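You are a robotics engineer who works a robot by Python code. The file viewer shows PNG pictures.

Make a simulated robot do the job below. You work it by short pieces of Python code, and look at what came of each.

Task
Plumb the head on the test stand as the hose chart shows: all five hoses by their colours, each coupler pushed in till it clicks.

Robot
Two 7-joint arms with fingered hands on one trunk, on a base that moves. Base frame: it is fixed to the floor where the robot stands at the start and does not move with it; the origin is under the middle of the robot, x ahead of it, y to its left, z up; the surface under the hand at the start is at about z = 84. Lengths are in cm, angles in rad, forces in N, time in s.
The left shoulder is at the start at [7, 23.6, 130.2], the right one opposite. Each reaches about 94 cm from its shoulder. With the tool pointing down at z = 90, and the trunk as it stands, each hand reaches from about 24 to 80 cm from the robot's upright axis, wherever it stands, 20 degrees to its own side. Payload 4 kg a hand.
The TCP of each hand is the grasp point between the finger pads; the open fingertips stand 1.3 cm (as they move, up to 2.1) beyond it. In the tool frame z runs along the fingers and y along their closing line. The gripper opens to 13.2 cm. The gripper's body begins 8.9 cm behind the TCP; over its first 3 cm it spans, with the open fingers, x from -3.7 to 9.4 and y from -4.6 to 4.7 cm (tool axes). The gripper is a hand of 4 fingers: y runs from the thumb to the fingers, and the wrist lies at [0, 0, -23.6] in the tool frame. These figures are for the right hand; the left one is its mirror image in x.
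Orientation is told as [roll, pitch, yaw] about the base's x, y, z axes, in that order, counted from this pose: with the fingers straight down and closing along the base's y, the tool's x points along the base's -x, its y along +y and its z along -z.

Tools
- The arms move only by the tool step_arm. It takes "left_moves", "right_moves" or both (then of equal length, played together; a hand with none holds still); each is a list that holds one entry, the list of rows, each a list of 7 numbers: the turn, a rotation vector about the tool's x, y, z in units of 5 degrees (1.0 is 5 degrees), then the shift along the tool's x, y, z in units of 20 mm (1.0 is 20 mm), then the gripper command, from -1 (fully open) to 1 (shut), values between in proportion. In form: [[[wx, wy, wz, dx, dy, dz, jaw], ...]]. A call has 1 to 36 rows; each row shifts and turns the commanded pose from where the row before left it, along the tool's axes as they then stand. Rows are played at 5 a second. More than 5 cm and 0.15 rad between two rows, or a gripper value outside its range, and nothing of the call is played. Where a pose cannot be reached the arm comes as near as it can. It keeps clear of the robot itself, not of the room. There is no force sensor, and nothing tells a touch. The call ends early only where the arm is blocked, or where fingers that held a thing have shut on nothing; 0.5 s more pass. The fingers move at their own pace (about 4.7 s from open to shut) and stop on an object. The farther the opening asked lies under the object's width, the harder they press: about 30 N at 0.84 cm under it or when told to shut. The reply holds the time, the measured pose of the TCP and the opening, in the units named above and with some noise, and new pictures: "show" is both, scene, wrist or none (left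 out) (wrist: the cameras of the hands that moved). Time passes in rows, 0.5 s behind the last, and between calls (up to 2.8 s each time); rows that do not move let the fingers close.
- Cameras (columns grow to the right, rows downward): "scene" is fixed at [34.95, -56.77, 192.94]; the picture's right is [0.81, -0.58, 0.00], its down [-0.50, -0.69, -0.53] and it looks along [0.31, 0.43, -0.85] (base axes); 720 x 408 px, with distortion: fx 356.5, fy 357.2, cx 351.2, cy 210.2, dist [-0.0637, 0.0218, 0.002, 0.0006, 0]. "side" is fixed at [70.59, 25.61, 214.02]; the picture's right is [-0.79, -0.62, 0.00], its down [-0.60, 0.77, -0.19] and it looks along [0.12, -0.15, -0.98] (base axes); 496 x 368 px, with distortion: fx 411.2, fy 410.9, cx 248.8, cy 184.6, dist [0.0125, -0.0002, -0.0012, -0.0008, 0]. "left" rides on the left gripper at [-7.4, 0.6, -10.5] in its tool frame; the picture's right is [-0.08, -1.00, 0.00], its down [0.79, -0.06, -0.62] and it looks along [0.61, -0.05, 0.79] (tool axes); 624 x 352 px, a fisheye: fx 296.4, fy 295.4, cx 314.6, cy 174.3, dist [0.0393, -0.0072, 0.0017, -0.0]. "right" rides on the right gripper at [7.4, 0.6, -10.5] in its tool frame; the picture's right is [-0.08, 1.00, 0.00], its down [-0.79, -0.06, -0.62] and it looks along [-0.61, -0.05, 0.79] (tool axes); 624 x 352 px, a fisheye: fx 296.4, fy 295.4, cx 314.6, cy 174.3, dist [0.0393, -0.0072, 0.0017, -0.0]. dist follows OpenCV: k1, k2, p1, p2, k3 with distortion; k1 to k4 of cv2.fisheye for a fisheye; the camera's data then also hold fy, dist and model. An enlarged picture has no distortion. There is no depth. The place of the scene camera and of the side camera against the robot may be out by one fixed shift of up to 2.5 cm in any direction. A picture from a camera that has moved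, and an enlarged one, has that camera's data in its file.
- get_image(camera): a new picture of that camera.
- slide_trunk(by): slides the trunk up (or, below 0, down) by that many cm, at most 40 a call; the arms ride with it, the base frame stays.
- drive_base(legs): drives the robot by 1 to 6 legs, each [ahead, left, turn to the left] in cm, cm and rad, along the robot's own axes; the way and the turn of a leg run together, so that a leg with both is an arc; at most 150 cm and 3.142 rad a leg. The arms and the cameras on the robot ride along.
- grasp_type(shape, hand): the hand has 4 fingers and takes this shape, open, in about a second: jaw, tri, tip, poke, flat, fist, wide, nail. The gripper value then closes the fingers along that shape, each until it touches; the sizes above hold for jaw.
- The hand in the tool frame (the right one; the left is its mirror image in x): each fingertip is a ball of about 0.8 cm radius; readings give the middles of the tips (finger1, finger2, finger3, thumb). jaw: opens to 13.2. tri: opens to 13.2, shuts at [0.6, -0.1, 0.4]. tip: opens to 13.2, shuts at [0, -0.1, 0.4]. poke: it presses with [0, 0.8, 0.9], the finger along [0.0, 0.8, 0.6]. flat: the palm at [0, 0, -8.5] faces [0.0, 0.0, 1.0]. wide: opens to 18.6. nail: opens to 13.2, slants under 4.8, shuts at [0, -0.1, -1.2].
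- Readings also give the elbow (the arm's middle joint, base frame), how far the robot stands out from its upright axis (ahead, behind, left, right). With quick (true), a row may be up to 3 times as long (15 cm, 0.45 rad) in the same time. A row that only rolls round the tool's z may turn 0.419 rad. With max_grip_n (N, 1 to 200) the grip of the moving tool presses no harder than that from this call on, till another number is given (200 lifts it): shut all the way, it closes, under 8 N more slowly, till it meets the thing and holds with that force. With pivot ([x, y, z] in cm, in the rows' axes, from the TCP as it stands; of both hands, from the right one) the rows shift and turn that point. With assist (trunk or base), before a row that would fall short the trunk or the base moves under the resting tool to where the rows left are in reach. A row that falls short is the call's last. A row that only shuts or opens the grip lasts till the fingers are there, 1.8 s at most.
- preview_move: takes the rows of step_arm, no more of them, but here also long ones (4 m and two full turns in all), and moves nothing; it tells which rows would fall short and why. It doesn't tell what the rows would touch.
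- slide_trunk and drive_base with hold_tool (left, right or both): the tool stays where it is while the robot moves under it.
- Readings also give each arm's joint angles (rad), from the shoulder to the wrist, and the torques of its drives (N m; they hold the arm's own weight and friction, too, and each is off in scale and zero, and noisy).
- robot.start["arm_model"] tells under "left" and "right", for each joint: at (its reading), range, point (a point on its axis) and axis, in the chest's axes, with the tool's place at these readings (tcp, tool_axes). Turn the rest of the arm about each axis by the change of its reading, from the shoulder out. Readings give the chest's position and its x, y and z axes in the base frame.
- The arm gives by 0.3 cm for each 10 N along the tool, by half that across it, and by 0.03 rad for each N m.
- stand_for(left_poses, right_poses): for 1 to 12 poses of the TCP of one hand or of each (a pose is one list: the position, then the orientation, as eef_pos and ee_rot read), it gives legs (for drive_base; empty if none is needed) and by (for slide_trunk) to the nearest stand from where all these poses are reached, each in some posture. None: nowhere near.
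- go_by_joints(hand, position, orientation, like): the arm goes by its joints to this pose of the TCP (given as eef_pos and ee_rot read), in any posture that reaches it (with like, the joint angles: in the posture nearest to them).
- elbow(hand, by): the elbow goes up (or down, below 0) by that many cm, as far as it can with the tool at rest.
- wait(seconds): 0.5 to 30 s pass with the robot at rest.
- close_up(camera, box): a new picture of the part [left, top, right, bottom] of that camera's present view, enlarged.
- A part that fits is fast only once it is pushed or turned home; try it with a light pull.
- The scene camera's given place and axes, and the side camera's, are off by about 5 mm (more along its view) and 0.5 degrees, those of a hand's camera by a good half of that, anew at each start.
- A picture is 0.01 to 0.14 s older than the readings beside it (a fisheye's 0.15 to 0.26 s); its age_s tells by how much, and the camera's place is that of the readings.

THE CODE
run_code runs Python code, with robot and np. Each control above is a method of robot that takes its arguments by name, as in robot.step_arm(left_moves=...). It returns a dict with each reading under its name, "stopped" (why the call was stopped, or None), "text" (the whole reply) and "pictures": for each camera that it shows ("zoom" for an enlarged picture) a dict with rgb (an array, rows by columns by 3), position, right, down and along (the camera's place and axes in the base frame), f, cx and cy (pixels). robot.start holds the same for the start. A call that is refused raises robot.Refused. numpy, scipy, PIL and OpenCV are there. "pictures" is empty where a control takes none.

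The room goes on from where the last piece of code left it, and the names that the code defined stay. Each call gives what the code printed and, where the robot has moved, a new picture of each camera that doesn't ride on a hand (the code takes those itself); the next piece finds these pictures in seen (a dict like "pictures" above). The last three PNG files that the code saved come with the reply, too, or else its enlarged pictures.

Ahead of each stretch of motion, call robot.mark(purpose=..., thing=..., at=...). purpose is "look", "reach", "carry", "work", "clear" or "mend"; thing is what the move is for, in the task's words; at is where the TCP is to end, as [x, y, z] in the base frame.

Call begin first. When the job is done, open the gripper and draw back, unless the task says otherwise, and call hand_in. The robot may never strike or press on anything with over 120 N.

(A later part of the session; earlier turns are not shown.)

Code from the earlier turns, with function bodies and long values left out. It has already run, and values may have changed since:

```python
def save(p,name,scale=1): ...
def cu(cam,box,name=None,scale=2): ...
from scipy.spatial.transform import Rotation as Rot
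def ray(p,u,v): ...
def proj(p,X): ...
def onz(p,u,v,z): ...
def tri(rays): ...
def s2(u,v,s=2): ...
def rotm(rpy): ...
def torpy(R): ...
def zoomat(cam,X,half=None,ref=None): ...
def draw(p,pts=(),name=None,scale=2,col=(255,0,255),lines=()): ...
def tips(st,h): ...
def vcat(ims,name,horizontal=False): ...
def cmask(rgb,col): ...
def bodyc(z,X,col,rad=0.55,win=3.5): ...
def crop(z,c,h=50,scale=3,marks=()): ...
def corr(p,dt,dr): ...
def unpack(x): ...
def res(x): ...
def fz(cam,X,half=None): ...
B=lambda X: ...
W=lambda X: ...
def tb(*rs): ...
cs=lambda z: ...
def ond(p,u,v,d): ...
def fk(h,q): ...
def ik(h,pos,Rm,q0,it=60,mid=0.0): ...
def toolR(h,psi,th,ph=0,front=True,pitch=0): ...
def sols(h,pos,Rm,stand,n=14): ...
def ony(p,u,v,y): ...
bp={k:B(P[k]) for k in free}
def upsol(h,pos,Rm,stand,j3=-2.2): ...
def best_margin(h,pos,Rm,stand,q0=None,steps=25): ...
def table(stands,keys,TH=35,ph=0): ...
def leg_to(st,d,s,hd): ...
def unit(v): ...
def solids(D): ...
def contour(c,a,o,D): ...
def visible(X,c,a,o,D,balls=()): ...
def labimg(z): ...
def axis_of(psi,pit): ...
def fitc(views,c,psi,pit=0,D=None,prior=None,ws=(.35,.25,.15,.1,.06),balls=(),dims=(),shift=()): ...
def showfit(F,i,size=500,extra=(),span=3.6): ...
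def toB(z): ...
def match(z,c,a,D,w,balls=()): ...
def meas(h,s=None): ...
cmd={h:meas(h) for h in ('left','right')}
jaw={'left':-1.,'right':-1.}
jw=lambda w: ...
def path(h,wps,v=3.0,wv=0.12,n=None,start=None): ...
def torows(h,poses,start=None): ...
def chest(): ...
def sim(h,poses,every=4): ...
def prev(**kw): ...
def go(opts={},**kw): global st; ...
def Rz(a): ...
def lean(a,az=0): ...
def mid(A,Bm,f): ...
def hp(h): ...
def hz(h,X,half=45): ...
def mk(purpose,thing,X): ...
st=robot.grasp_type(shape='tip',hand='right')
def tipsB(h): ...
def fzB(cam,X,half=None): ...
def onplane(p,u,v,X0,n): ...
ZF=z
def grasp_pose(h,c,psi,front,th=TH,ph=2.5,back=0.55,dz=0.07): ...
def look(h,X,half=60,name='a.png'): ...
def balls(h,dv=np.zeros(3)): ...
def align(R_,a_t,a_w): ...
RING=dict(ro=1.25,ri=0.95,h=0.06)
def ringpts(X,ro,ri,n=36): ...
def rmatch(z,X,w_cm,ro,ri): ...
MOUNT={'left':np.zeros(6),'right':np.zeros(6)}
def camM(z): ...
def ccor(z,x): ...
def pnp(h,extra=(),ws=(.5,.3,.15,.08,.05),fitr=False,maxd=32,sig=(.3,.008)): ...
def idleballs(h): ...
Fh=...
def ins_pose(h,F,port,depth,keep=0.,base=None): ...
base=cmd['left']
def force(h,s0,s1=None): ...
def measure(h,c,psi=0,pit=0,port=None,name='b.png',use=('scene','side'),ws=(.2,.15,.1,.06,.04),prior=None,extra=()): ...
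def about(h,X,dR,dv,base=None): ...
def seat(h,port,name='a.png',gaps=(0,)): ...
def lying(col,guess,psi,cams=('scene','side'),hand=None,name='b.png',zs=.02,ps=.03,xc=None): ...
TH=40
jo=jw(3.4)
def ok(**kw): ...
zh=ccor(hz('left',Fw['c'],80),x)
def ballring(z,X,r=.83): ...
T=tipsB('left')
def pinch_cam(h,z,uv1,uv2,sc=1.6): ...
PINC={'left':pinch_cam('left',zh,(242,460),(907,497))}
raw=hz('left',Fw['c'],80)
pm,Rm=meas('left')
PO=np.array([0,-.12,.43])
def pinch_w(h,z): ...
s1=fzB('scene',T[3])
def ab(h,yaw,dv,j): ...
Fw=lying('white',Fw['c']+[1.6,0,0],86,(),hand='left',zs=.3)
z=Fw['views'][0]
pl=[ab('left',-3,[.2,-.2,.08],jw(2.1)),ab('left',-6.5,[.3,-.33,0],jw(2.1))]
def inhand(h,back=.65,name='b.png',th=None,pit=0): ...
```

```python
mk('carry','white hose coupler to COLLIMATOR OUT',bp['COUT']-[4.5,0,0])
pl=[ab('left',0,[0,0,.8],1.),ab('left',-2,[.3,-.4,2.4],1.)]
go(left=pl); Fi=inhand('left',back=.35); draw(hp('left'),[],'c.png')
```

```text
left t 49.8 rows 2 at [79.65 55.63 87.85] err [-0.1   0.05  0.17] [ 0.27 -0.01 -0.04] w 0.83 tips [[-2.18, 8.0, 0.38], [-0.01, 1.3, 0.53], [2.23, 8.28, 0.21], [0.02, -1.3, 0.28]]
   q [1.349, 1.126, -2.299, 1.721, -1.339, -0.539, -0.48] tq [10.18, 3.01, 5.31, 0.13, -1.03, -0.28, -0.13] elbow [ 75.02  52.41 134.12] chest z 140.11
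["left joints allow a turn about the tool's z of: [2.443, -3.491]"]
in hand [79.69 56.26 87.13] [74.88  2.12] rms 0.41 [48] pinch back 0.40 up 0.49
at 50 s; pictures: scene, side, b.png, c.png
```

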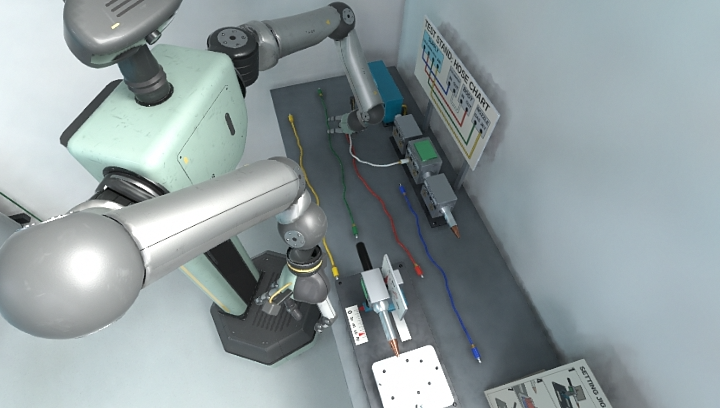

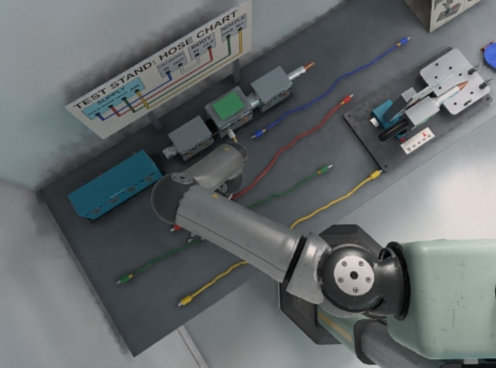

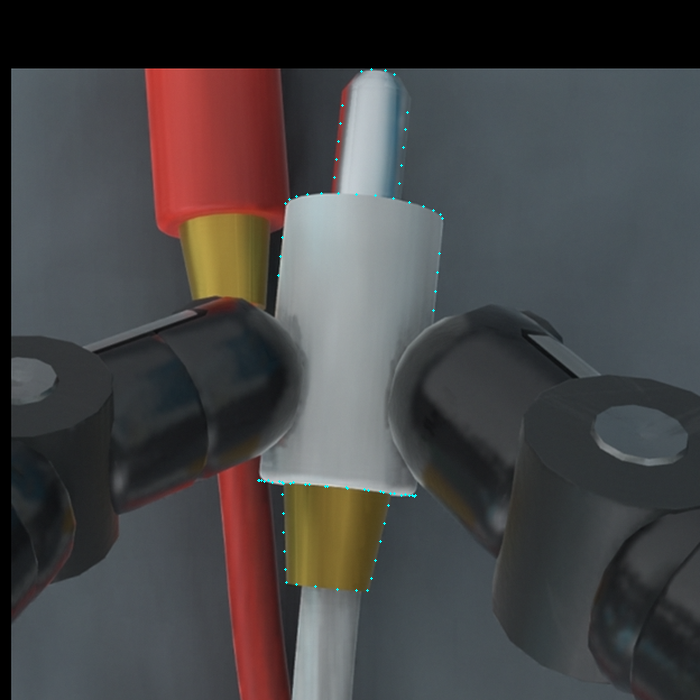

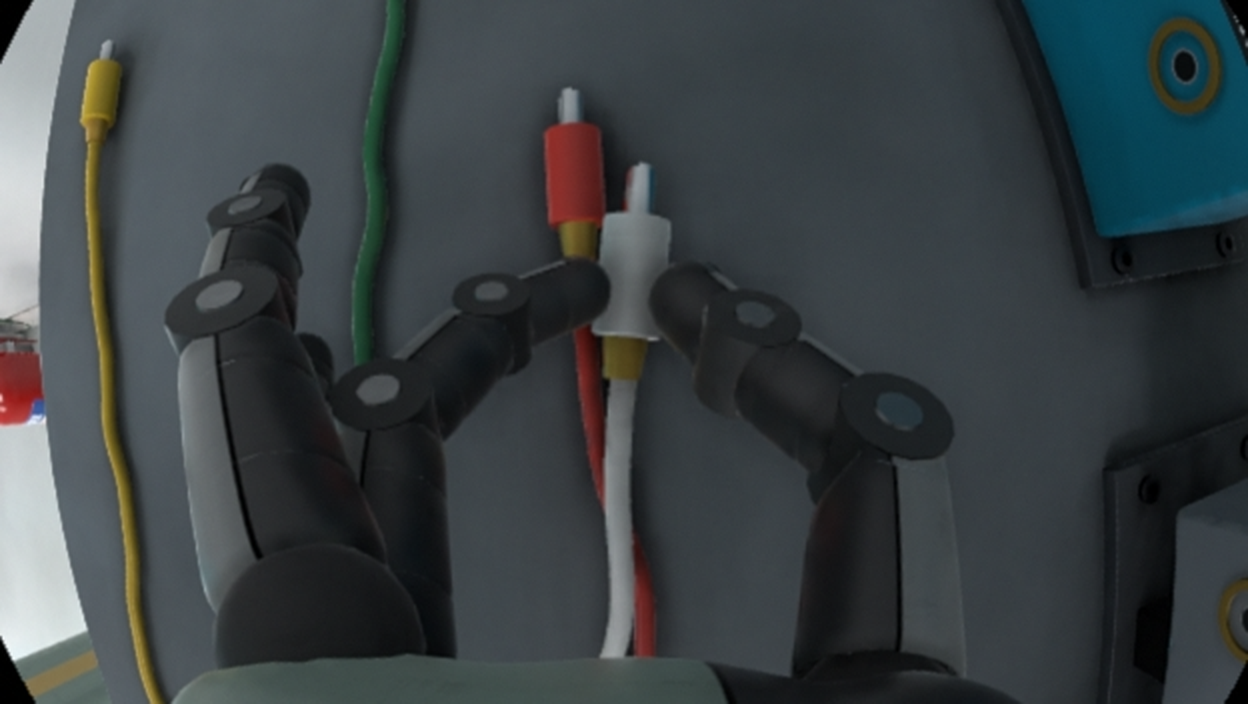

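```python
def pre_pose(h,F,port,gap=1.0,roll=0,keep=1.):
    p,R_=cmd[h]; tip=F['c']+2.8*F['a']; dR=Rot.from_euler('x',roll,degrees=True).as_matrix()@Rot.from_euler('y',F['pit']-np.radians(keep)).as_matrix()@Rz(-np.degrees(F['psi']))
    return bp[port]-[gap,0,0]+dR@(p-tip),dR@R_
pi_,Ri=pre_pose('left',Fi,'COUT'); p0,Rs=cmd['left']
pl=path('left',[([84.0,45.5,90.8],mid(Rs,Ri,.52),None),(pi_,Ri,None)],v=1.7,wv=.11)
sim('left',pl)
if ok(left=pl):
    go(left=pl); free0=st
    F1=measure('left',bp['COUT']-[3.8,0,0],port='COUT',use=(),ws=(.35,.3,.2,.15,.1,.06,.04),prior=[1,1,.3,.3,.15]); draw(hp('left'),[],'c.png')
```

```text
0 [ 1.32  1.12 -2.25  1.72 -1.36 -0.57 -0.51] err 0.000 elbow [ 74.83  52.47 133.86] wrist [ 81.39  35.98 111.95]
4 [ 1.25  1.12 -2.09  1.88 -1.47 -0.82 -0.66] err 0.000 elbow [ 74.7   52.42 133.14] wrist [ 78.41  31.98 114.08]
8 [ 1.17  1.2  -1.96  1.97 -1.28 -1.05 -1.17] err 0.000 elbow [ 73.22  54.72 133.03] wrist [ 77.    32.72 115.81]
12 [ 1.11  1.38 -1.94  2.01 -0.46 -1.03 -2.3 ] err 0.000 elbow [ 69.47  59.76 134.9 ] wrist [ 75.94  39.67 116.21]
13 [ 1.07  1.4  -1.91  2.01 -0.38 -1.   -2.41] err 0.000 elbow [ 69.07  60.15 134.89] wrist [ 75.92  40.34 116.03]
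left t 53.3 rows 14 at [90.02 38.73 91.45] err [-0.04  0.06  0.26] [-0.3  -0.33 -0.08] w 0.82 tips [[-2.28, 7.61, 0.34], [0.04, 1.15, 0.54], [2.3, 7.59, 0.42], [0.02, -1.3, 0.28]]
   q [1.319, 1.389, -2.192, 2.026, -0.337, -1.004, -2.384] tq [8.15, 4.47, 7.05, 2.27, 0.93, -0.65, -0.16] elbow [ 69.62  59.67 136.24] chest z 140.1
["left joints allow a turn about the tool's z of: [0.698, -5.411]"]
pnp left [ 0.01  0.33 -0.36] [-0.11 -0.3   0.31] [1.248, 0.935] {'AIR': 25, 'CIN': 52, 'COUT': 49, 'BIN': 31, 'BOUT': 35} [] rms 1.29
fit [90.61 38.7  90.6 ] [-1.87  2.92] rms 0.52 [41] tip [-1.08 -0.3   0.06]
at 55 s; pictures: scene, side, b.png, c.png
```

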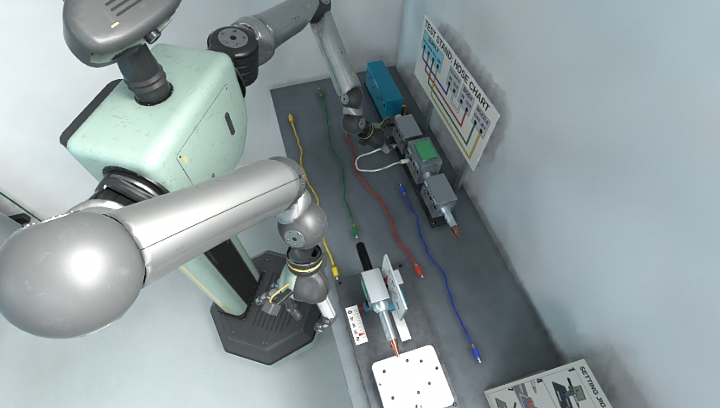

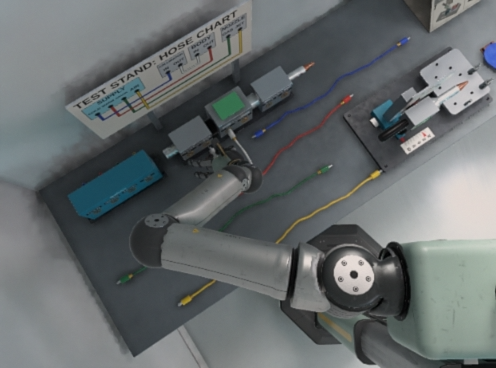

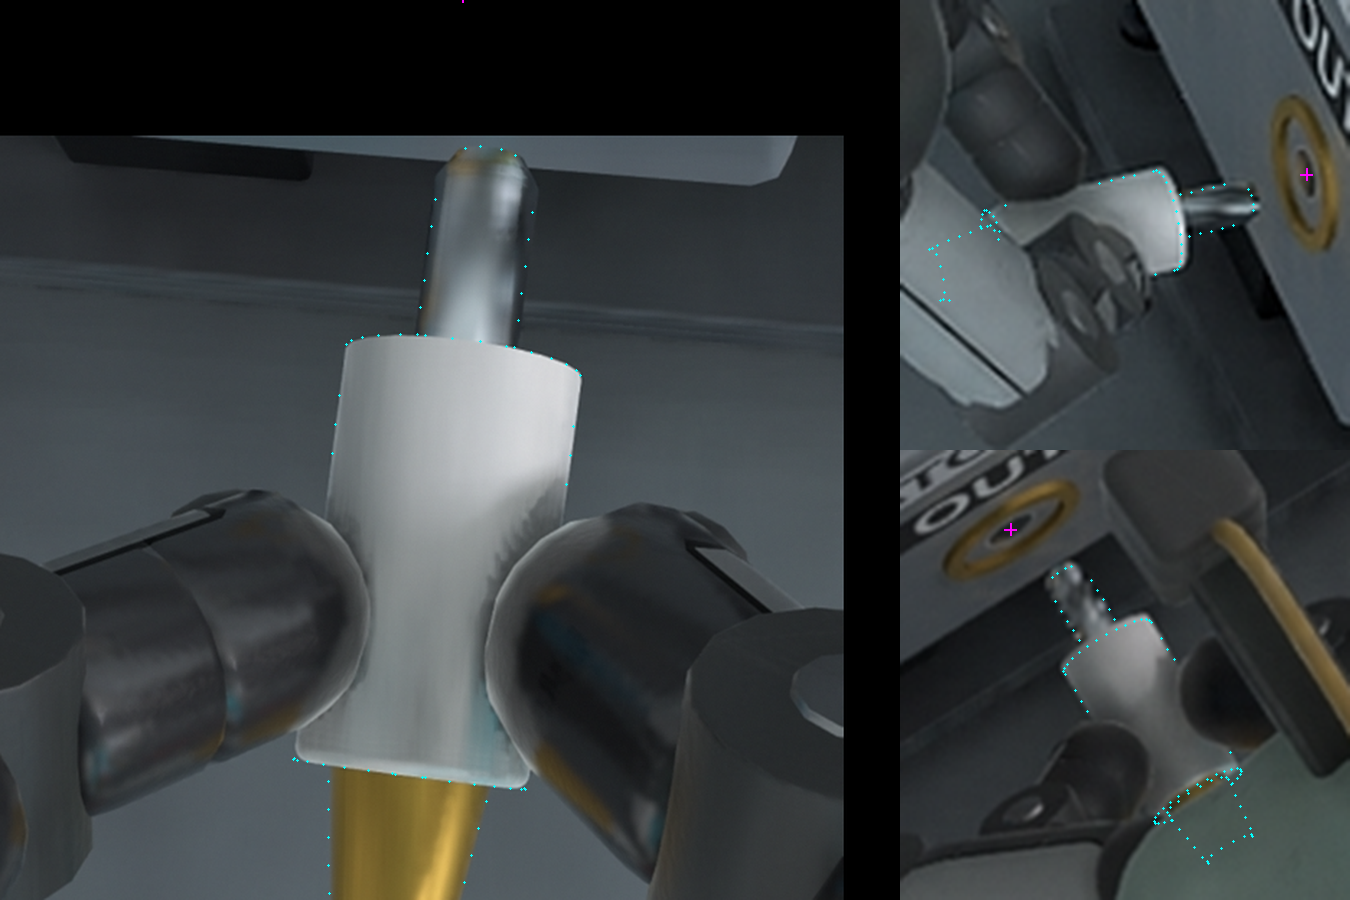

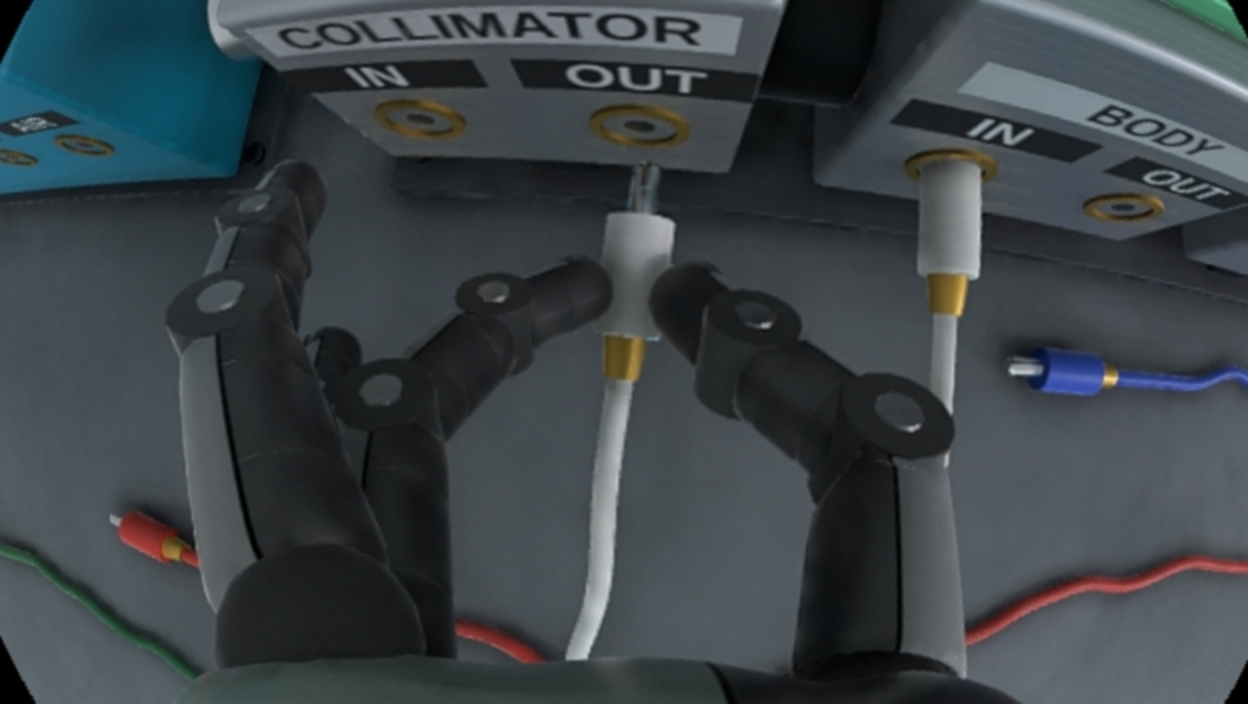

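```python
def measure(h,c,psi=0,pit=0,port=None,name='b.png',use=('scene','side'),ws=(.2,.15,.1,.06,.04),prior=None,extra=()):
    x,_=pnp(h,extra,ws=(.4,.3,.15,.08,.05),sig=(.15,.004)); c=np.array(c,float)
    zh=ccor(hz(h,c+[.7,0,0],80),x); fx={k:fzB(k,c) for k in ('scene','side')}
    bl=balls(h)+idleballs(h)[:-2]
    F=fitc([zh],c,psi,pit,balls=bl,ws=ws,prior=prior)
    if use: F=fitc([zh]+[fx[k] for k in use],F['c'],F['psi'],F['pit'],balls=bl,ws=(.12,.08,.05),prior=prior)
    F['views']=[zh,fx['scene'],fx['side']]; F['xc']=x
    print('fit',F['c'],np.degrees([F['psi'],F['pit']]),'rms %.2f'%F['rms'],F['n'],'tip',F['c']+2.8*F['a']-bp[port] if port else '')
    if name: vcat([showfit(F,0,900,[bp[port]] if port else []),vcat([showfit(F,i,450,[bp[port]] if port else []) for i in (1,2)],None)],name,True)
    return F
def press(h,F,port,what,yaw,end=2.75):
    global pressed
    pl=[]
    for d_ in (-.6,-.25,.05,.4,.9,1.5,2.0,2.4,end):
        b=ins_pose(h,F,port,d_,1.); pl.append((*about(h,bp[port]+[d_-1.0,0,0],Rz(yaw*np.clip((d_-.4)/1.6,0,1)),[0,0,0],base=b),1.))
    mk('work',what,pl[-1][0]); go(**{h:pl}); pressed=st; print('F',force(h,free0)); print(tipsB(h))
Fa=F1; F1=measure('left',F1['c'],F1['psi'],F1['pit'],'COUT',name=None)
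if np.linalg.norm(F1['c']-Fa['c'])<.15:
    press('left',F1,'COUT','white hose coupler into COLLIMATOR OUT',1.5); vs=seat('left','COUT')
```

```text
pnp left [ 0.    0.33 -0.37] [-0.12 -0.28  0.26] [1.248, 0.935] {'AIR': 27, 'CIN': 52, 'COUT': 48, 'BIN': 29, 'BOUT': 35} [] rms 1.27
fit [90.6  38.69 90.62] [-1.68  3.02] rms 0.58 [39, 22, 31] tip [-1.08 -0.3   0.09]
left t 61.3 rows 9 at [93.14 38.93 91.31] err [-0.77  0.11  0.09] [-0.08  0.11 -0.23] w 0.0 tips [[-2.25, 10.22, -1.14], [0.09, 0.66, 0.5], [2.34, 10.2, -1.06], [0.06, -0.93, 0.41]]
   q [1.34, 1.333, -2.108, 1.92, -0.571, -0.901, -2.203] tq [11.05, 3.07, 8.3, 1.51, 0.65, -0.84, -0.13] elbow [ 71.06  57.99 136.2 ] chest z 140.1
STOPPED stopped in row 8 (left hand): the held thing left the tool; the commanded pose is now the measured one
time: 61.3
left_eef_pos: [100.73, 6.57, 91.31]
left_ee_rot: [0.132, -0.637, -0.316]
left_width: 0.0
left_shape: tip
left_fingertips: [[-2.25, 10.22, -1.14], [0.09, 0.66, 0.5], [2.34, 10.2, -1.06], [0.06, -0.93, 0.41]]
left_joint angles: [1.34, 1.333, -2.108, 1.92, -0.571, -0.901, -2.203]
left_joint torques: [11.05, 3.07, 8.3, 1.51, 0.65, -0.84, -0.13]
left_elbow: [86.04, 31.77, 136.2]
right_eef_pos: [37.93, -37.36, 121.09]
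right_ee_rot: [-0.182, 0.355, 0.372]
right_width: 3.39
right_shape: tip
right_fingertips: [[2.26, 10.33, -1.37], [0.03, 2.39, 0.47], [-2.28, 10.32, -1.27], [-0.01, -2.64, 0.36]]
right_joint angles: [2.499, 0.417, -2.271, 2.344, -1.271, 0.421, 0.318]
right_joint torques: [14.69, -0.56, 3.89, -5.25, -0.95, 0.07, 0.01]
right_elbow: [21.59, -35.15, 165.28]
left joints allow a turn about the tool's z of: [0.873, -5.411]
trunk travel left (down, up): [-88.1, 5.9]
robot x, y, heading: [31.46, 9.31, -0.883]
stands out: [48.7, 28.8, 64.3, 43.0]
chest position: [31.73, 8.98, 140.1]
chest axes: [[0.6338, -0.7735, -0.0027], [0.7735, 0.6338, -0.0011], [0.0026, -0.0014, 1.0]]
stopped in row 8 (left hand): the held thing left the tool; the commanded pose is now the measured one
["left joints allow a turn about the tool's z of: [0.873, -5.411]", 'stopped in row 8 (left hand): the held thing left the tool; the commanded pose is now the measured one']
F [ 0.6  -0.08  2.17]
[[93.33 48.91 94.64]
 [93.3  39.65 90.93]
 [89.69 48.85 91.84]
 [93.42 38.06 90.85]]
Traceback (most recent call last):
  File "code44", line 19, in <module>
    press('left',F1,'COUT','white hose coupler into COLLIMATOR OUT',1.5); vs=seat('left','COUT')
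                                                                             ~~~~^^^^^^^^^^^^^^^
  File "code34", line 6, in seat
    if h: x,_=pnp(h,ws=(.3,.15,.08,.05),sig=(.15,.004)); vs.insert(0,ccor(hz(h,X-[1,0,0],55),x))
              ~~~^^^^^^^^^^^^^^^^^^^^^^^^^^^^^^^^^^^^^^
  File "code29", line 32, in pnp
    so=least_squares(rs,x,max_nfev=12); x=so.x
  File "code29", line 31, in rs
    return np.r_[np.concatenate(r)/4,(x-x0)/sg]
                 ~~~~~~~~~~~~~~^^^
ValueError: need at least one array to concatenate
at 61 s; pictures: scene, side, 307_zoom.png, 309_zoom.png, 310_zoom.png
```

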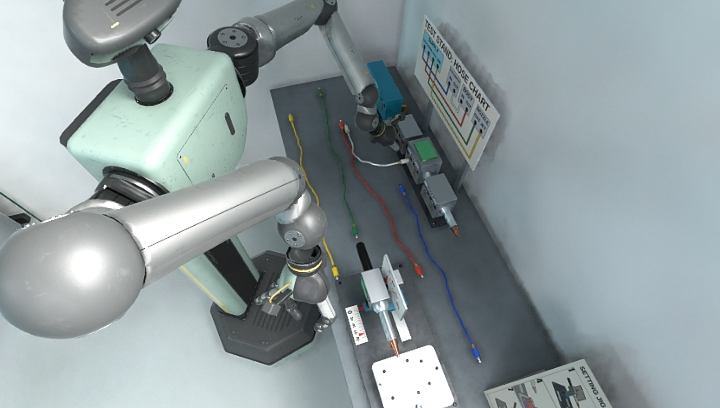

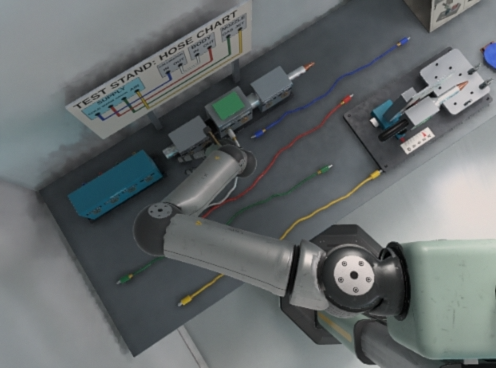

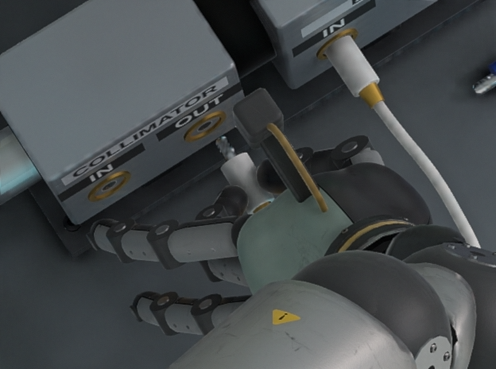

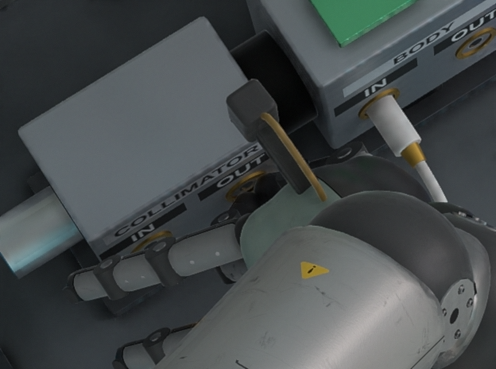

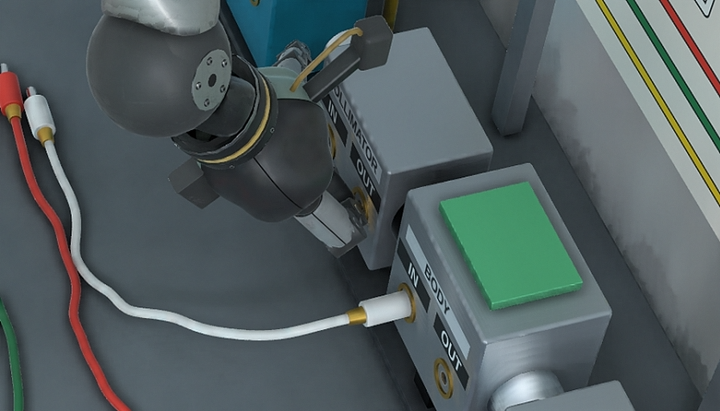

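```python
cmd['left']=meas('left')
s1=fzB('scene',[79,57,85]); draw(s1,[],'a.png')
Fr=lying('red',[78.5,59.5,85],82,('scene',),name='c.png')
c=bodyc(s1,[80,57,85],'white'); print(onz(s1,*c,85))
```

```text
red [77.36 59.83 85.  ] [84.57  0.08] 0.34 [81]
[78.83 57.77 85.  ]
at 63 s; pictures: a.png, c.png
```

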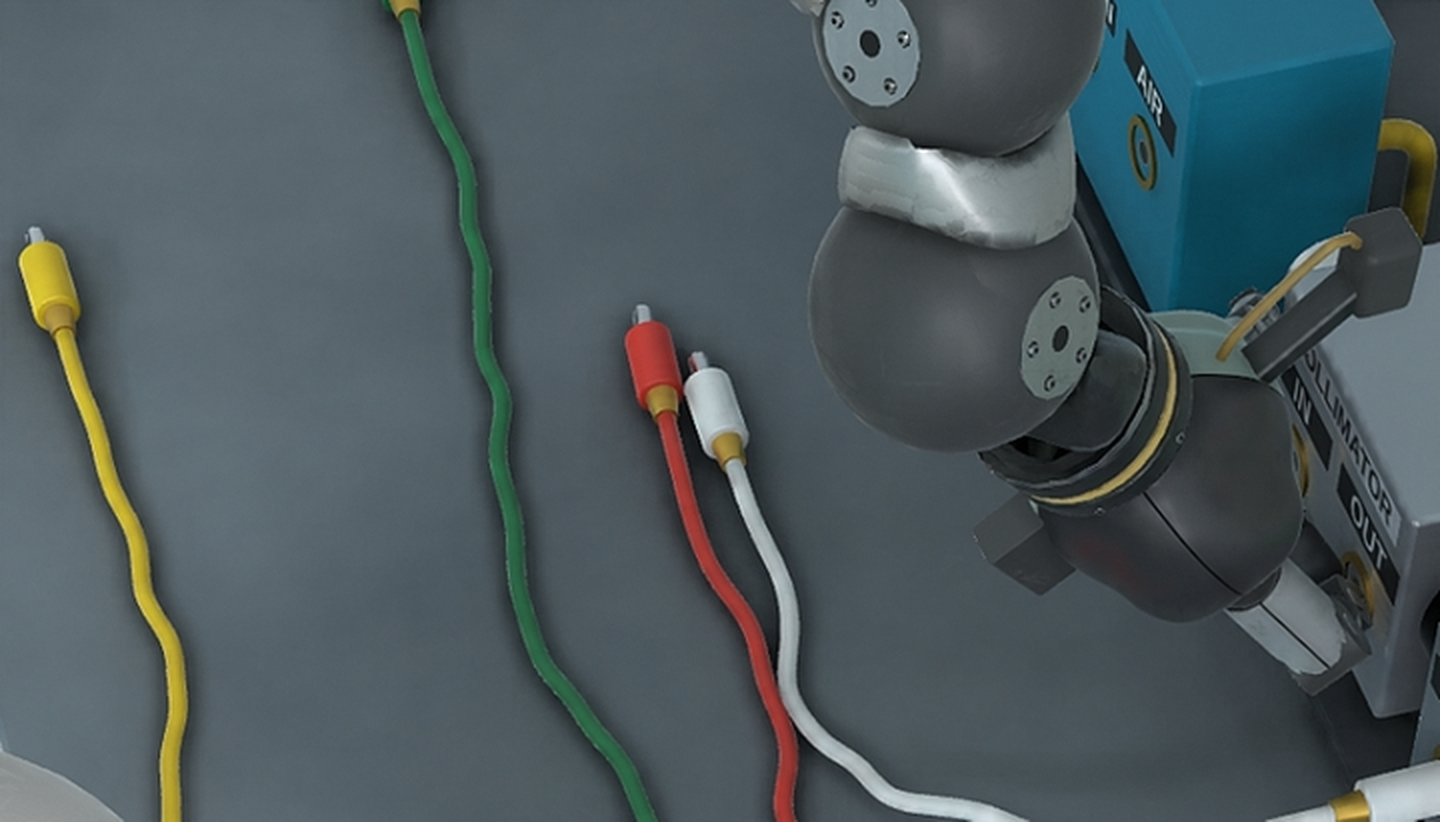

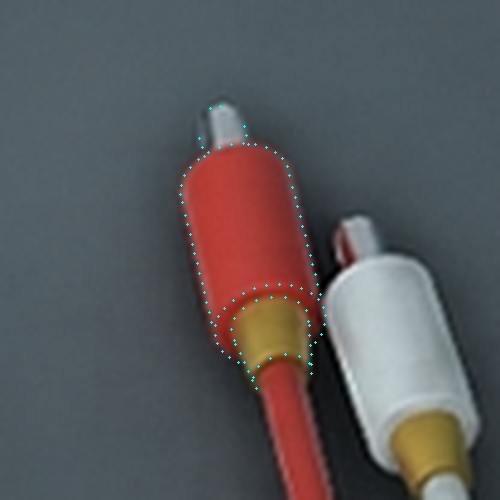

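```python
Fw=fitc([s1],[78.9,57.3,85.0],np.radians(92),0,prior=[1,1,.02,.3,.03],ws=(.25,.15,.1,.06)); print(Fw['c'],np.degrees(Fw['psi']),Fw['rms'],Fw['n'])
TH=38; jo=jw(2.8); jaw['left']=jo
Rg=toolR('left',86,TH,2,True); gp=np.array([79.45,56.4,85.0])-Rg@PO
p0,Rs=cmd['left']
pl=path('left',[(p0+[-3,1,.8],mid(Rs,Rg,.08),None),([83.5,48,92.5],mid(Rs,Rg,.6),None),(gp+[0,0,3.2],Rg,None)])
if ok(left=pl):
    mk('mend','white hose, second coupler',gp); go(left=pl)
    Fw=lying('white',Fw['c'],np.degrees(Fw['psi']),(),hand='left',zs=.3); z=Fw['views'][0]; print('pinch-coupler',pinch_w('left',z)-Fw['c'],tipsB('left'))
    zz=ccor(hz('left',Fw['c'],85),MOUNT['left']); draw(zz,[Fw['c']+[-i,-.7,-.5] for i in (1,1.5,2,2.5)],'a.png',1.6)
```

```text
[78.8  57.15 85.  ] 88.12208799515416 0.4240220666392463 [82]
left t 66.2 rows 13 at [79.37 56.12 88.57] err [ 0.04 -0.03  0.03] [-0.19  0.23 -0.01] w 2.89 tips [[-2.38, 10.29, -1.36], [-0.03, 2.23, 0.56], [2.27, 10.15, -0.98], [-0.03, -2.31, 0.26]]
   q [1.304, 1.216, -2.171, 1.728, -1.36, -0.524, -0.419] tq [10.3, 4.83, 5.57, 0.9, -0.95, -0.38, -0.31] elbow [ 73.08  54.98 134.69] chest z 140.1
["left joints allow a turn about the tool's z of: [2.618, -3.316]"]
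white [78.76 57.16 85.08] [87.98  1.  ] 0.42 [64]
pinch-coupler [ 0.6  -0.82  3.27] [[69.28 57.87 91.5 ]
 [77.15 56.64 88.23]
 [69.06 54.44 88.35]
 [81.68 56.14 88.29]]
at 66 s; pictures: scene, side, b.png, a.png
```

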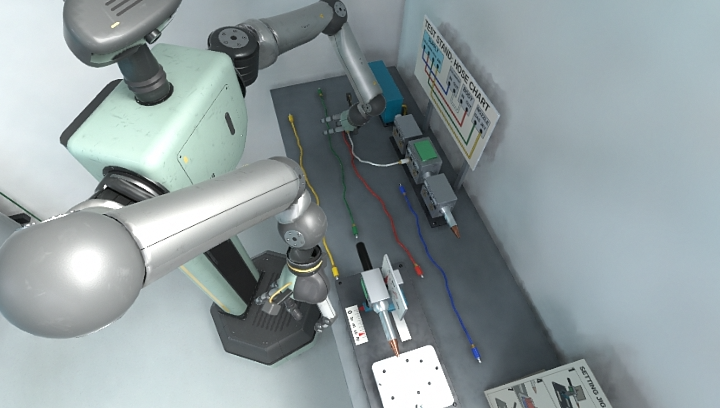

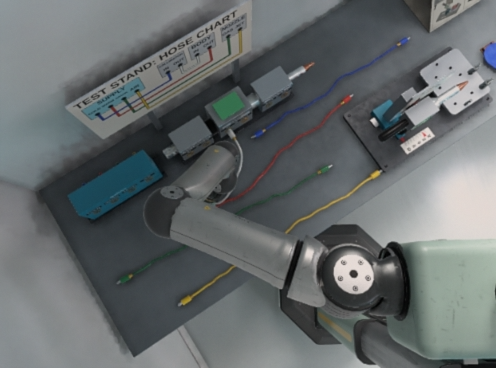

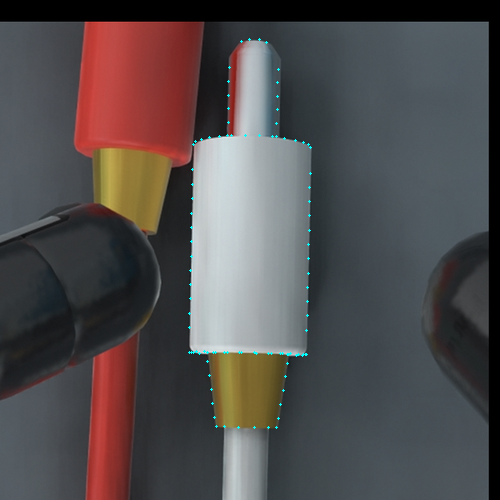

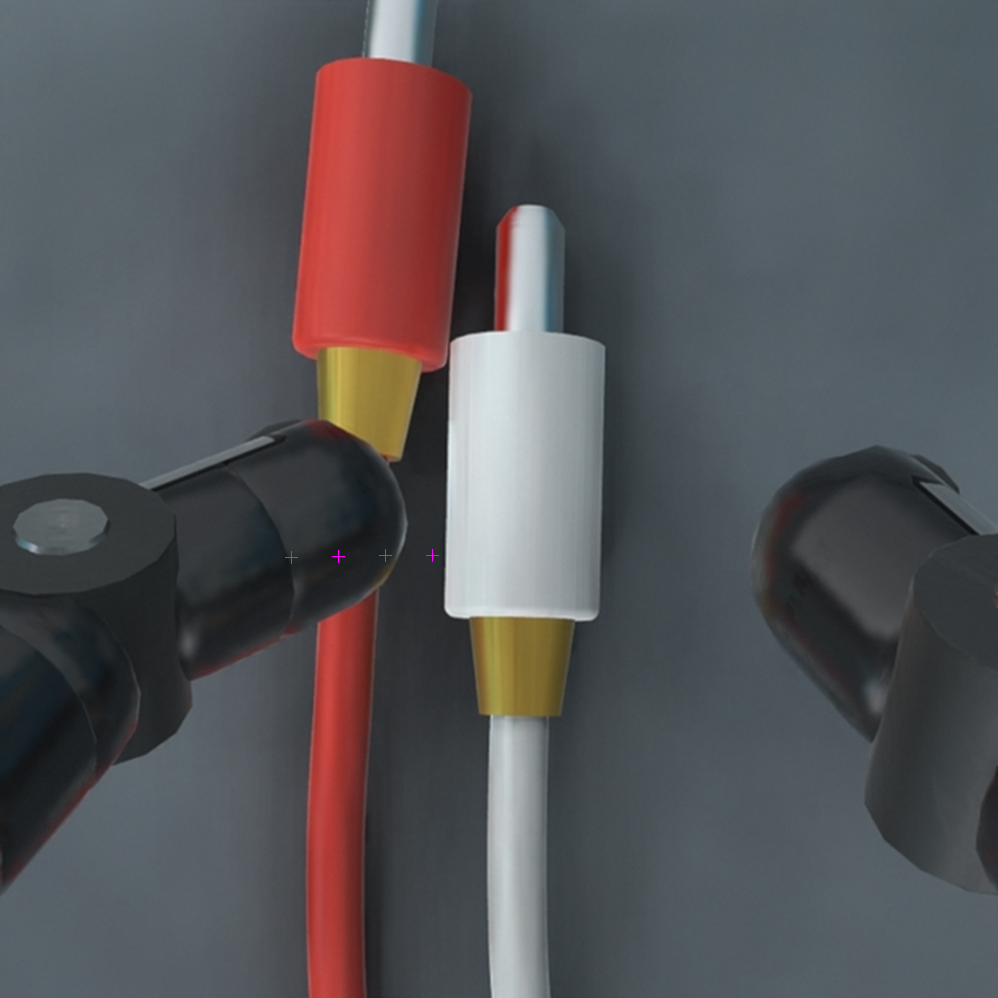

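```python
free0=st
pl=[ab('left',0,[.05,0,-1.0],jo),ab('left',-1,[.3,-.05,-2.2],jo),ab('left',-3,[.8,-.15,-2.42],jo),ab('left',-5,[1.3,-.25,-2.55],jo),ab('left',-6,[1.5,-.3,-3.05],jo),ab('left',-7,[1.55,-.32,-3.5],jo)]
go(left=pl); print('F',force('left',free0))
Fw=lying('white',Fw['c']+[1.6,0,0],80,(),hand='left',zs=.3); z=Fw['views'][0]; print('pinch-coupler',pinch_w('left',z)-Fw['c'],tipsB('left'))
```

```text
left t 67.9 rows 6 at [80.84 55.78 85.48] err [-0.01 -0.06  0.44] [ 0.03 -0.48  0.11] w 2.81 tips [[-2.38, 10.29, -1.36], [-0.03, 2.23, 0.56], [2.23, 10.05, -1.17], [-0.07, -2.25, 0.39]]
   q [1.236, 1.152, -2.192, 1.651, -1.237, -0.592, -0.532] tq [7.71, 2.62, 4.9, 2.09, 1.31, 0.94, -0.35] elbow [ 73.71  53.42 132.98] chest z 140.05
["left joints allow a turn about the tool's z of: [2.443, -3.665]"]
F [ -0.97  -0.96 -14.44]
white [80.4  56.61 84.98] [79.03  1.09] 0.6 [61]
pinch-coupler [ 0.59 -0.83  0.25] [[71.   58.73 88.29]
 [78.71 56.57 85.12]
 [70.49 55.25 85.29]
 [83.09 55.65 85.16]]
at 68 s; pictures: scene, side, b.png
```

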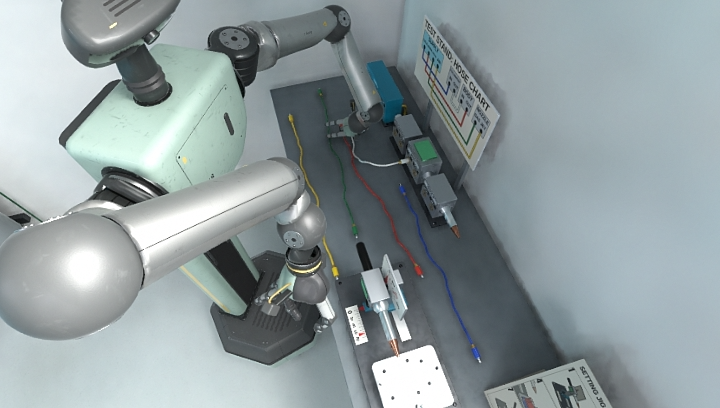

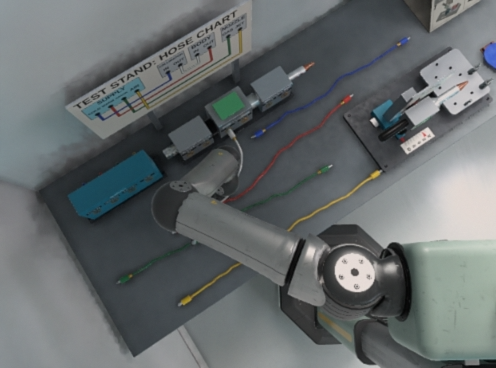

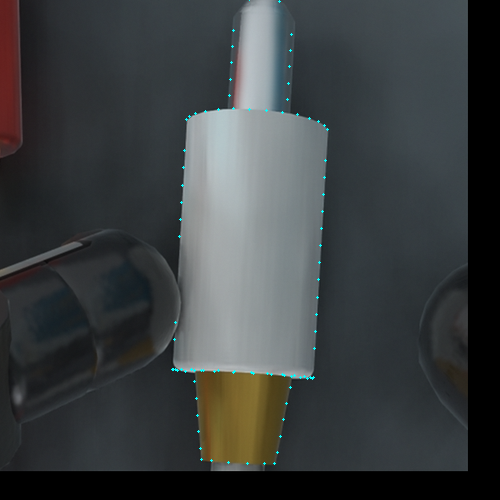

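```python
pl=[ab('left',0,[0,0,.12],1.),ab('left',0,[0,0,.12],1.),ab('left',0,[0,0,.12],1.),ab('left',0,[0,0,.12],1.)]
go(left=pl,opts=dict(max_grip_n=30)); print('F',force('left',free0))
Fi=inhand('left',back=.7); print(tipsB('left'))
```

```text
left t 69.2 rows 4 at [81.01 55.62 85.54] err [ 0.16 -0.22  0.38] [-0.15 -0.49 -0.04] w 0.88 tips [[-2.3, 9.95, -0.96], [0.01, 0.9, 0.52], [2.27, 9.92, -0.82], [-0.01, -1.61, 0.35]]
   q [1.239, 1.155, -2.19, 1.658, -1.241, -0.595, -0.531] tq [7.56, 4.05, 4.21, 1.47, 0.55, 0.64, -0.15] elbow [ 73.97  53.5  133.02] chest z 140.17
["left joints allow a turn about the tool's z of: [2.443, -3.665]"]
F [ -0.94   1.04 -12.09]
in hand [81.42 56.33 84.87] [74.31  0.88] rms 0.37 [49] pinch back 0.65 up 0.33
[[71.54 58.72 87.97]
 [80.17 56.1  85.15]
 [70.82 55.27 85.05]
 [82.62 55.53 85.23]]
at 69 s; pictures: scene, side, b.png
```

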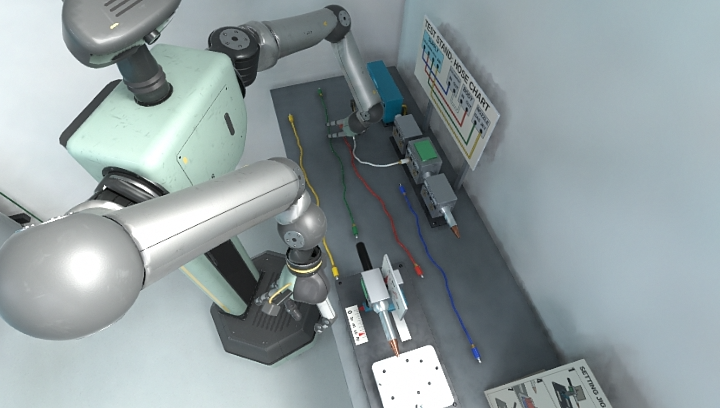

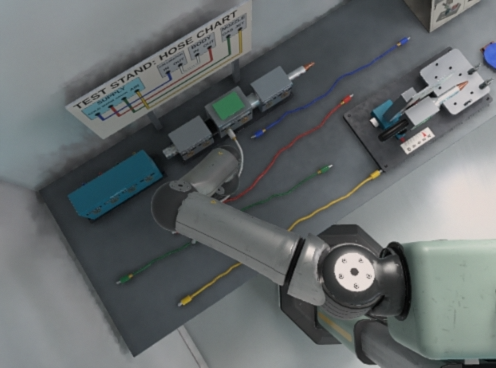

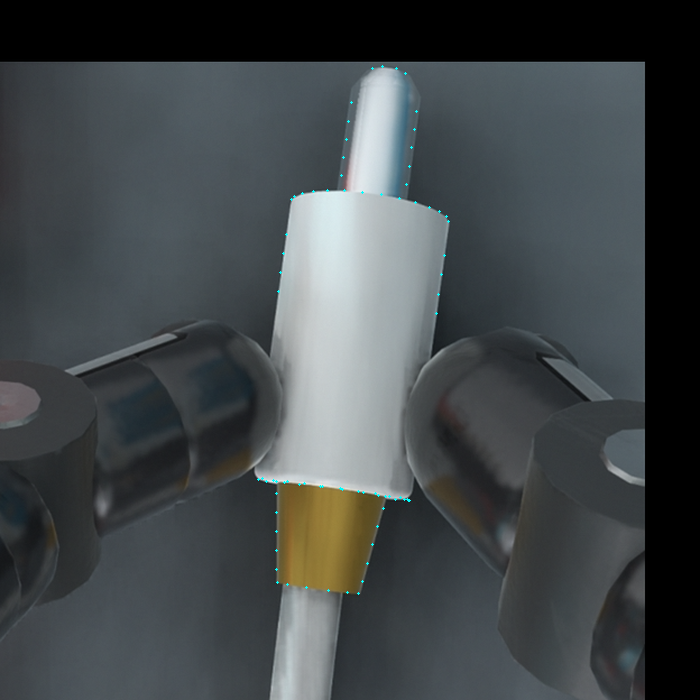

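```python
def pre_pose(h,F,port,gap=1.0,roll=0,keep=1.,ferr=np.zeros(3)):
    p,R_=meas(h); p=p-ferr; R_=cmd[h][1]; tip=F['c']+2.8*F['a']; dR=Rot.from_euler('x',roll,degrees=True).as_matrix()@Rot.from_euler('y',F['pit']-np.radians(keep)).as_matrix()@Rz(-np.degrees(F['psi']))
    return bp[port]-[gap,0,0]+dR@(p-tip),dR@R_
pi_,Ri=pre_pose('left',Fi,'COUT',keep=0,ferr=np.array([.04,-.03,.03])); pi_=pi_+[0,.2,0]; p0,Rs=cmd['left']
pl=path('left',[(p0+[.3,-.6,1.8],mid(Rs,Ri,.02),None),([84.6,45.5,90.8],mid(Rs,Ri,.52),None),(pi_,Ri,None)],v=1.7,wv=.11)
def grip(h,F):
    dv=pinch_w(h,F['views'][0])-F['c']; b=-dv@F['a']; print('pinch back %.2f up %.2f'%(b,(dv+b*F['a'])[2]))
if ok(left=pl):
    mk('carry','white hose coupler to COLLIMATOR OUT',pi_); go(left=pl); free0=st
    F1=measure('left',bp['COUT']-[3.8,0,0],port='COUT',ws=(.35,.3,.2,.15,.1,.06,.04),prior=[1,1,.3,.3,.15]); grip('left',F1); grip('left',Fa); print(tipsB('left'))
```

```text
left t 73.4 rows 15 at [89.87 39.49 91.32] err [-0.05  0.13 -0.01] [0.07 0.2  0.16] w 0.8 tips [[-2.32, 7.67, 0.42], [-0.01, 1.05, 0.47], [2.36, 7.63, 0.41], [-0.06, -1.49, 0.25]]
   q [1.319, 1.436, -2.175, 2.026, -0.34, -0.923, -2.351] tq [7.55, 4.1, 7.77, 2.39, 0.92, -0.65, -0.1] elbow [ 68.45  60.82 136.76] chest z 140.03
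["left joints allow a turn about the tool's z of: [0.698, -5.411]"]
pnp left [ 0.06  0.48 -0.26] [-0.17 -0.21  0.3 ] [1.248, 0.935] {'AIR': 32, 'CIN': 53, 'COUT': 46, 'BIN': 27, 'BOUT': 40} [] rms 0.87
fit [90.59 39.15 90.7 ] [-0.82  0.98] rms 0.50 [63, 25, 19] tip [-1.09  0.2   0.06]
pinch back 0.61 up 0.39
pinch back 0.40 up 0.56
[[91.33 47.27 92.67]
 [90.07 40.58 90.99]
 [87.59 47.02 89.86]
 [90.19 38.03 91.1 ]]
at 75 s; pictures: scene, side, b.png
```

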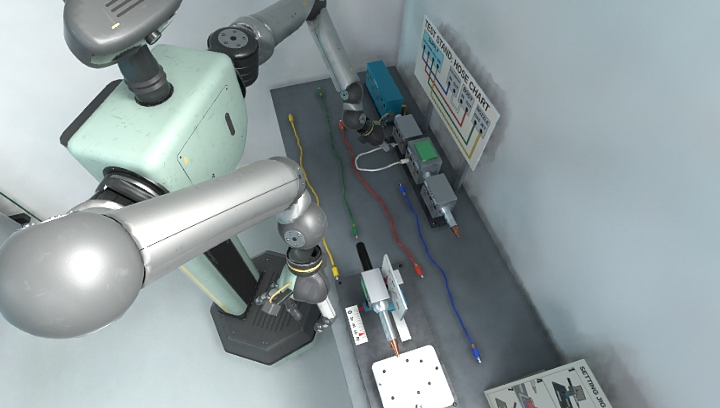

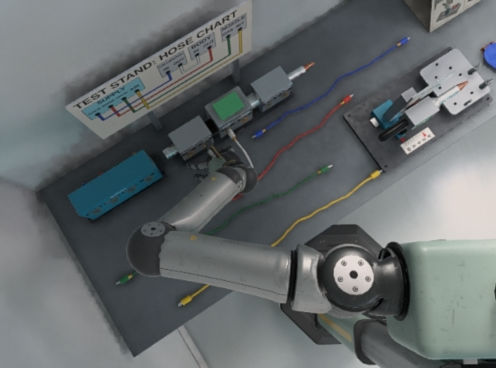

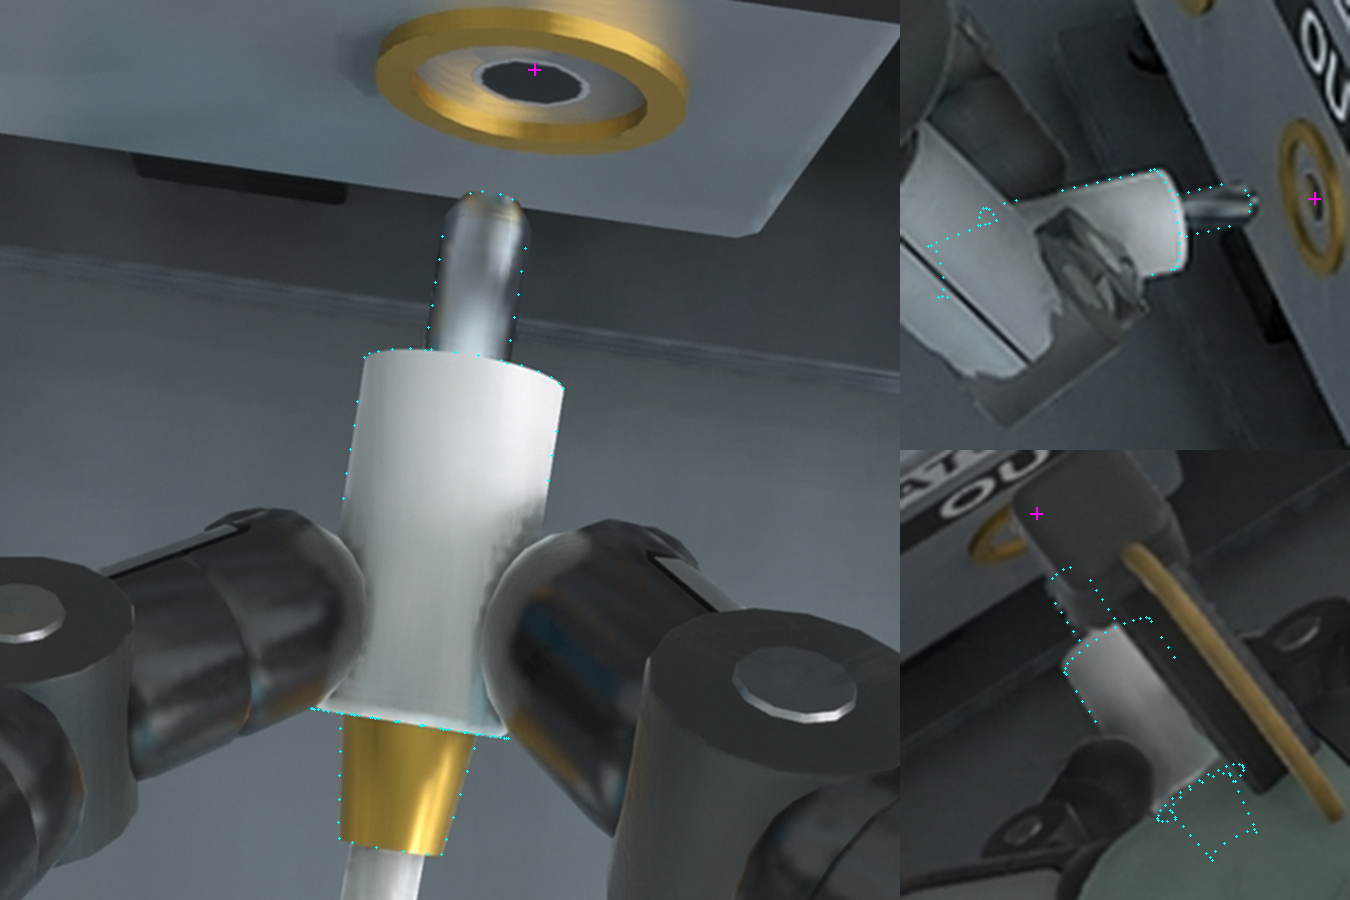

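```python
RING['h']=0.13
Fa=F1; F1=measure('left',F1['c'],F1['psi'],F1['pit'],'COUT',name=None,use=('scene',)); grip('left',F1)
if np.linalg.norm(F1['c']-Fa['c'])<.2:
    pl=[(*ins_pose('left',F1,'COUT',d_,0.),1.) for d_ in (-.6,-.25,0,.3,.6,.9)]
    mk('work','white hose coupler into COLLIMATOR OUT',pl[-1][0]+[.5,0,0]); go(left=pl); print('F',force('left',free0))
    F2=measure('left',bp['COUT']-[2.1,0,0],0,0,'COUT',use=()); grip('left',F2)
```

```text
pnp left [ 0.06  0.54 -0.26] [-0.19 -0.21  0.3 ] [1.248, 0.935] {'AIR': 26, 'CIN': 51, 'COUT': 46, 'BIN': 10, 'BOUT': 35} [] rms 1.02
fit [90.53 39.14 90.7 ] [-0.92  1.04] rms 0.39 [63, 15] tip [-1.15  0.19  0.06]
pinch back 0.61 up 0.40
left t 78.1 rows 6 at [91.65 39.08 91.24] err [-0.33 -0.04 -0.09] [-0.24  0.23 -0.12] w 0.81 tips [[-2.3, 7.8, 0.38], [-0.04, 0.96, 0.47], [2.31, 7.74, 0.43], [-0.06, -1.49, 0.25]]
   q [1.337, 1.403, -2.135, 1.969, -0.445, -0.866, -2.276] tq [10.24, 3.58, 9.09, 0.07, 1.53, -1.12, -0.16] elbow [ 69.39  59.75 136.34] chest z 139.94
["left joints allow a turn about the tool's z of: [0.873, -5.236]"]
F [ 6.59 -0.28 -2.88]
pnp left [-0.03  0.47 -0.25] [-0.19 -0.3   0.26] [1.248, 0.935] {'CIN': 43, 'COUT': 31, 'BIN': 24, 'BOUT': 34} [] rms 0.86
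fit [92.28 38.87 90.65] [ 0.9  -0.49] rms 0.58 [62] tip [ 0.6   0.01 -0.06]
pinch back 0.55 up 0.35
at 78 s; pictures: scene, side, b.png
```

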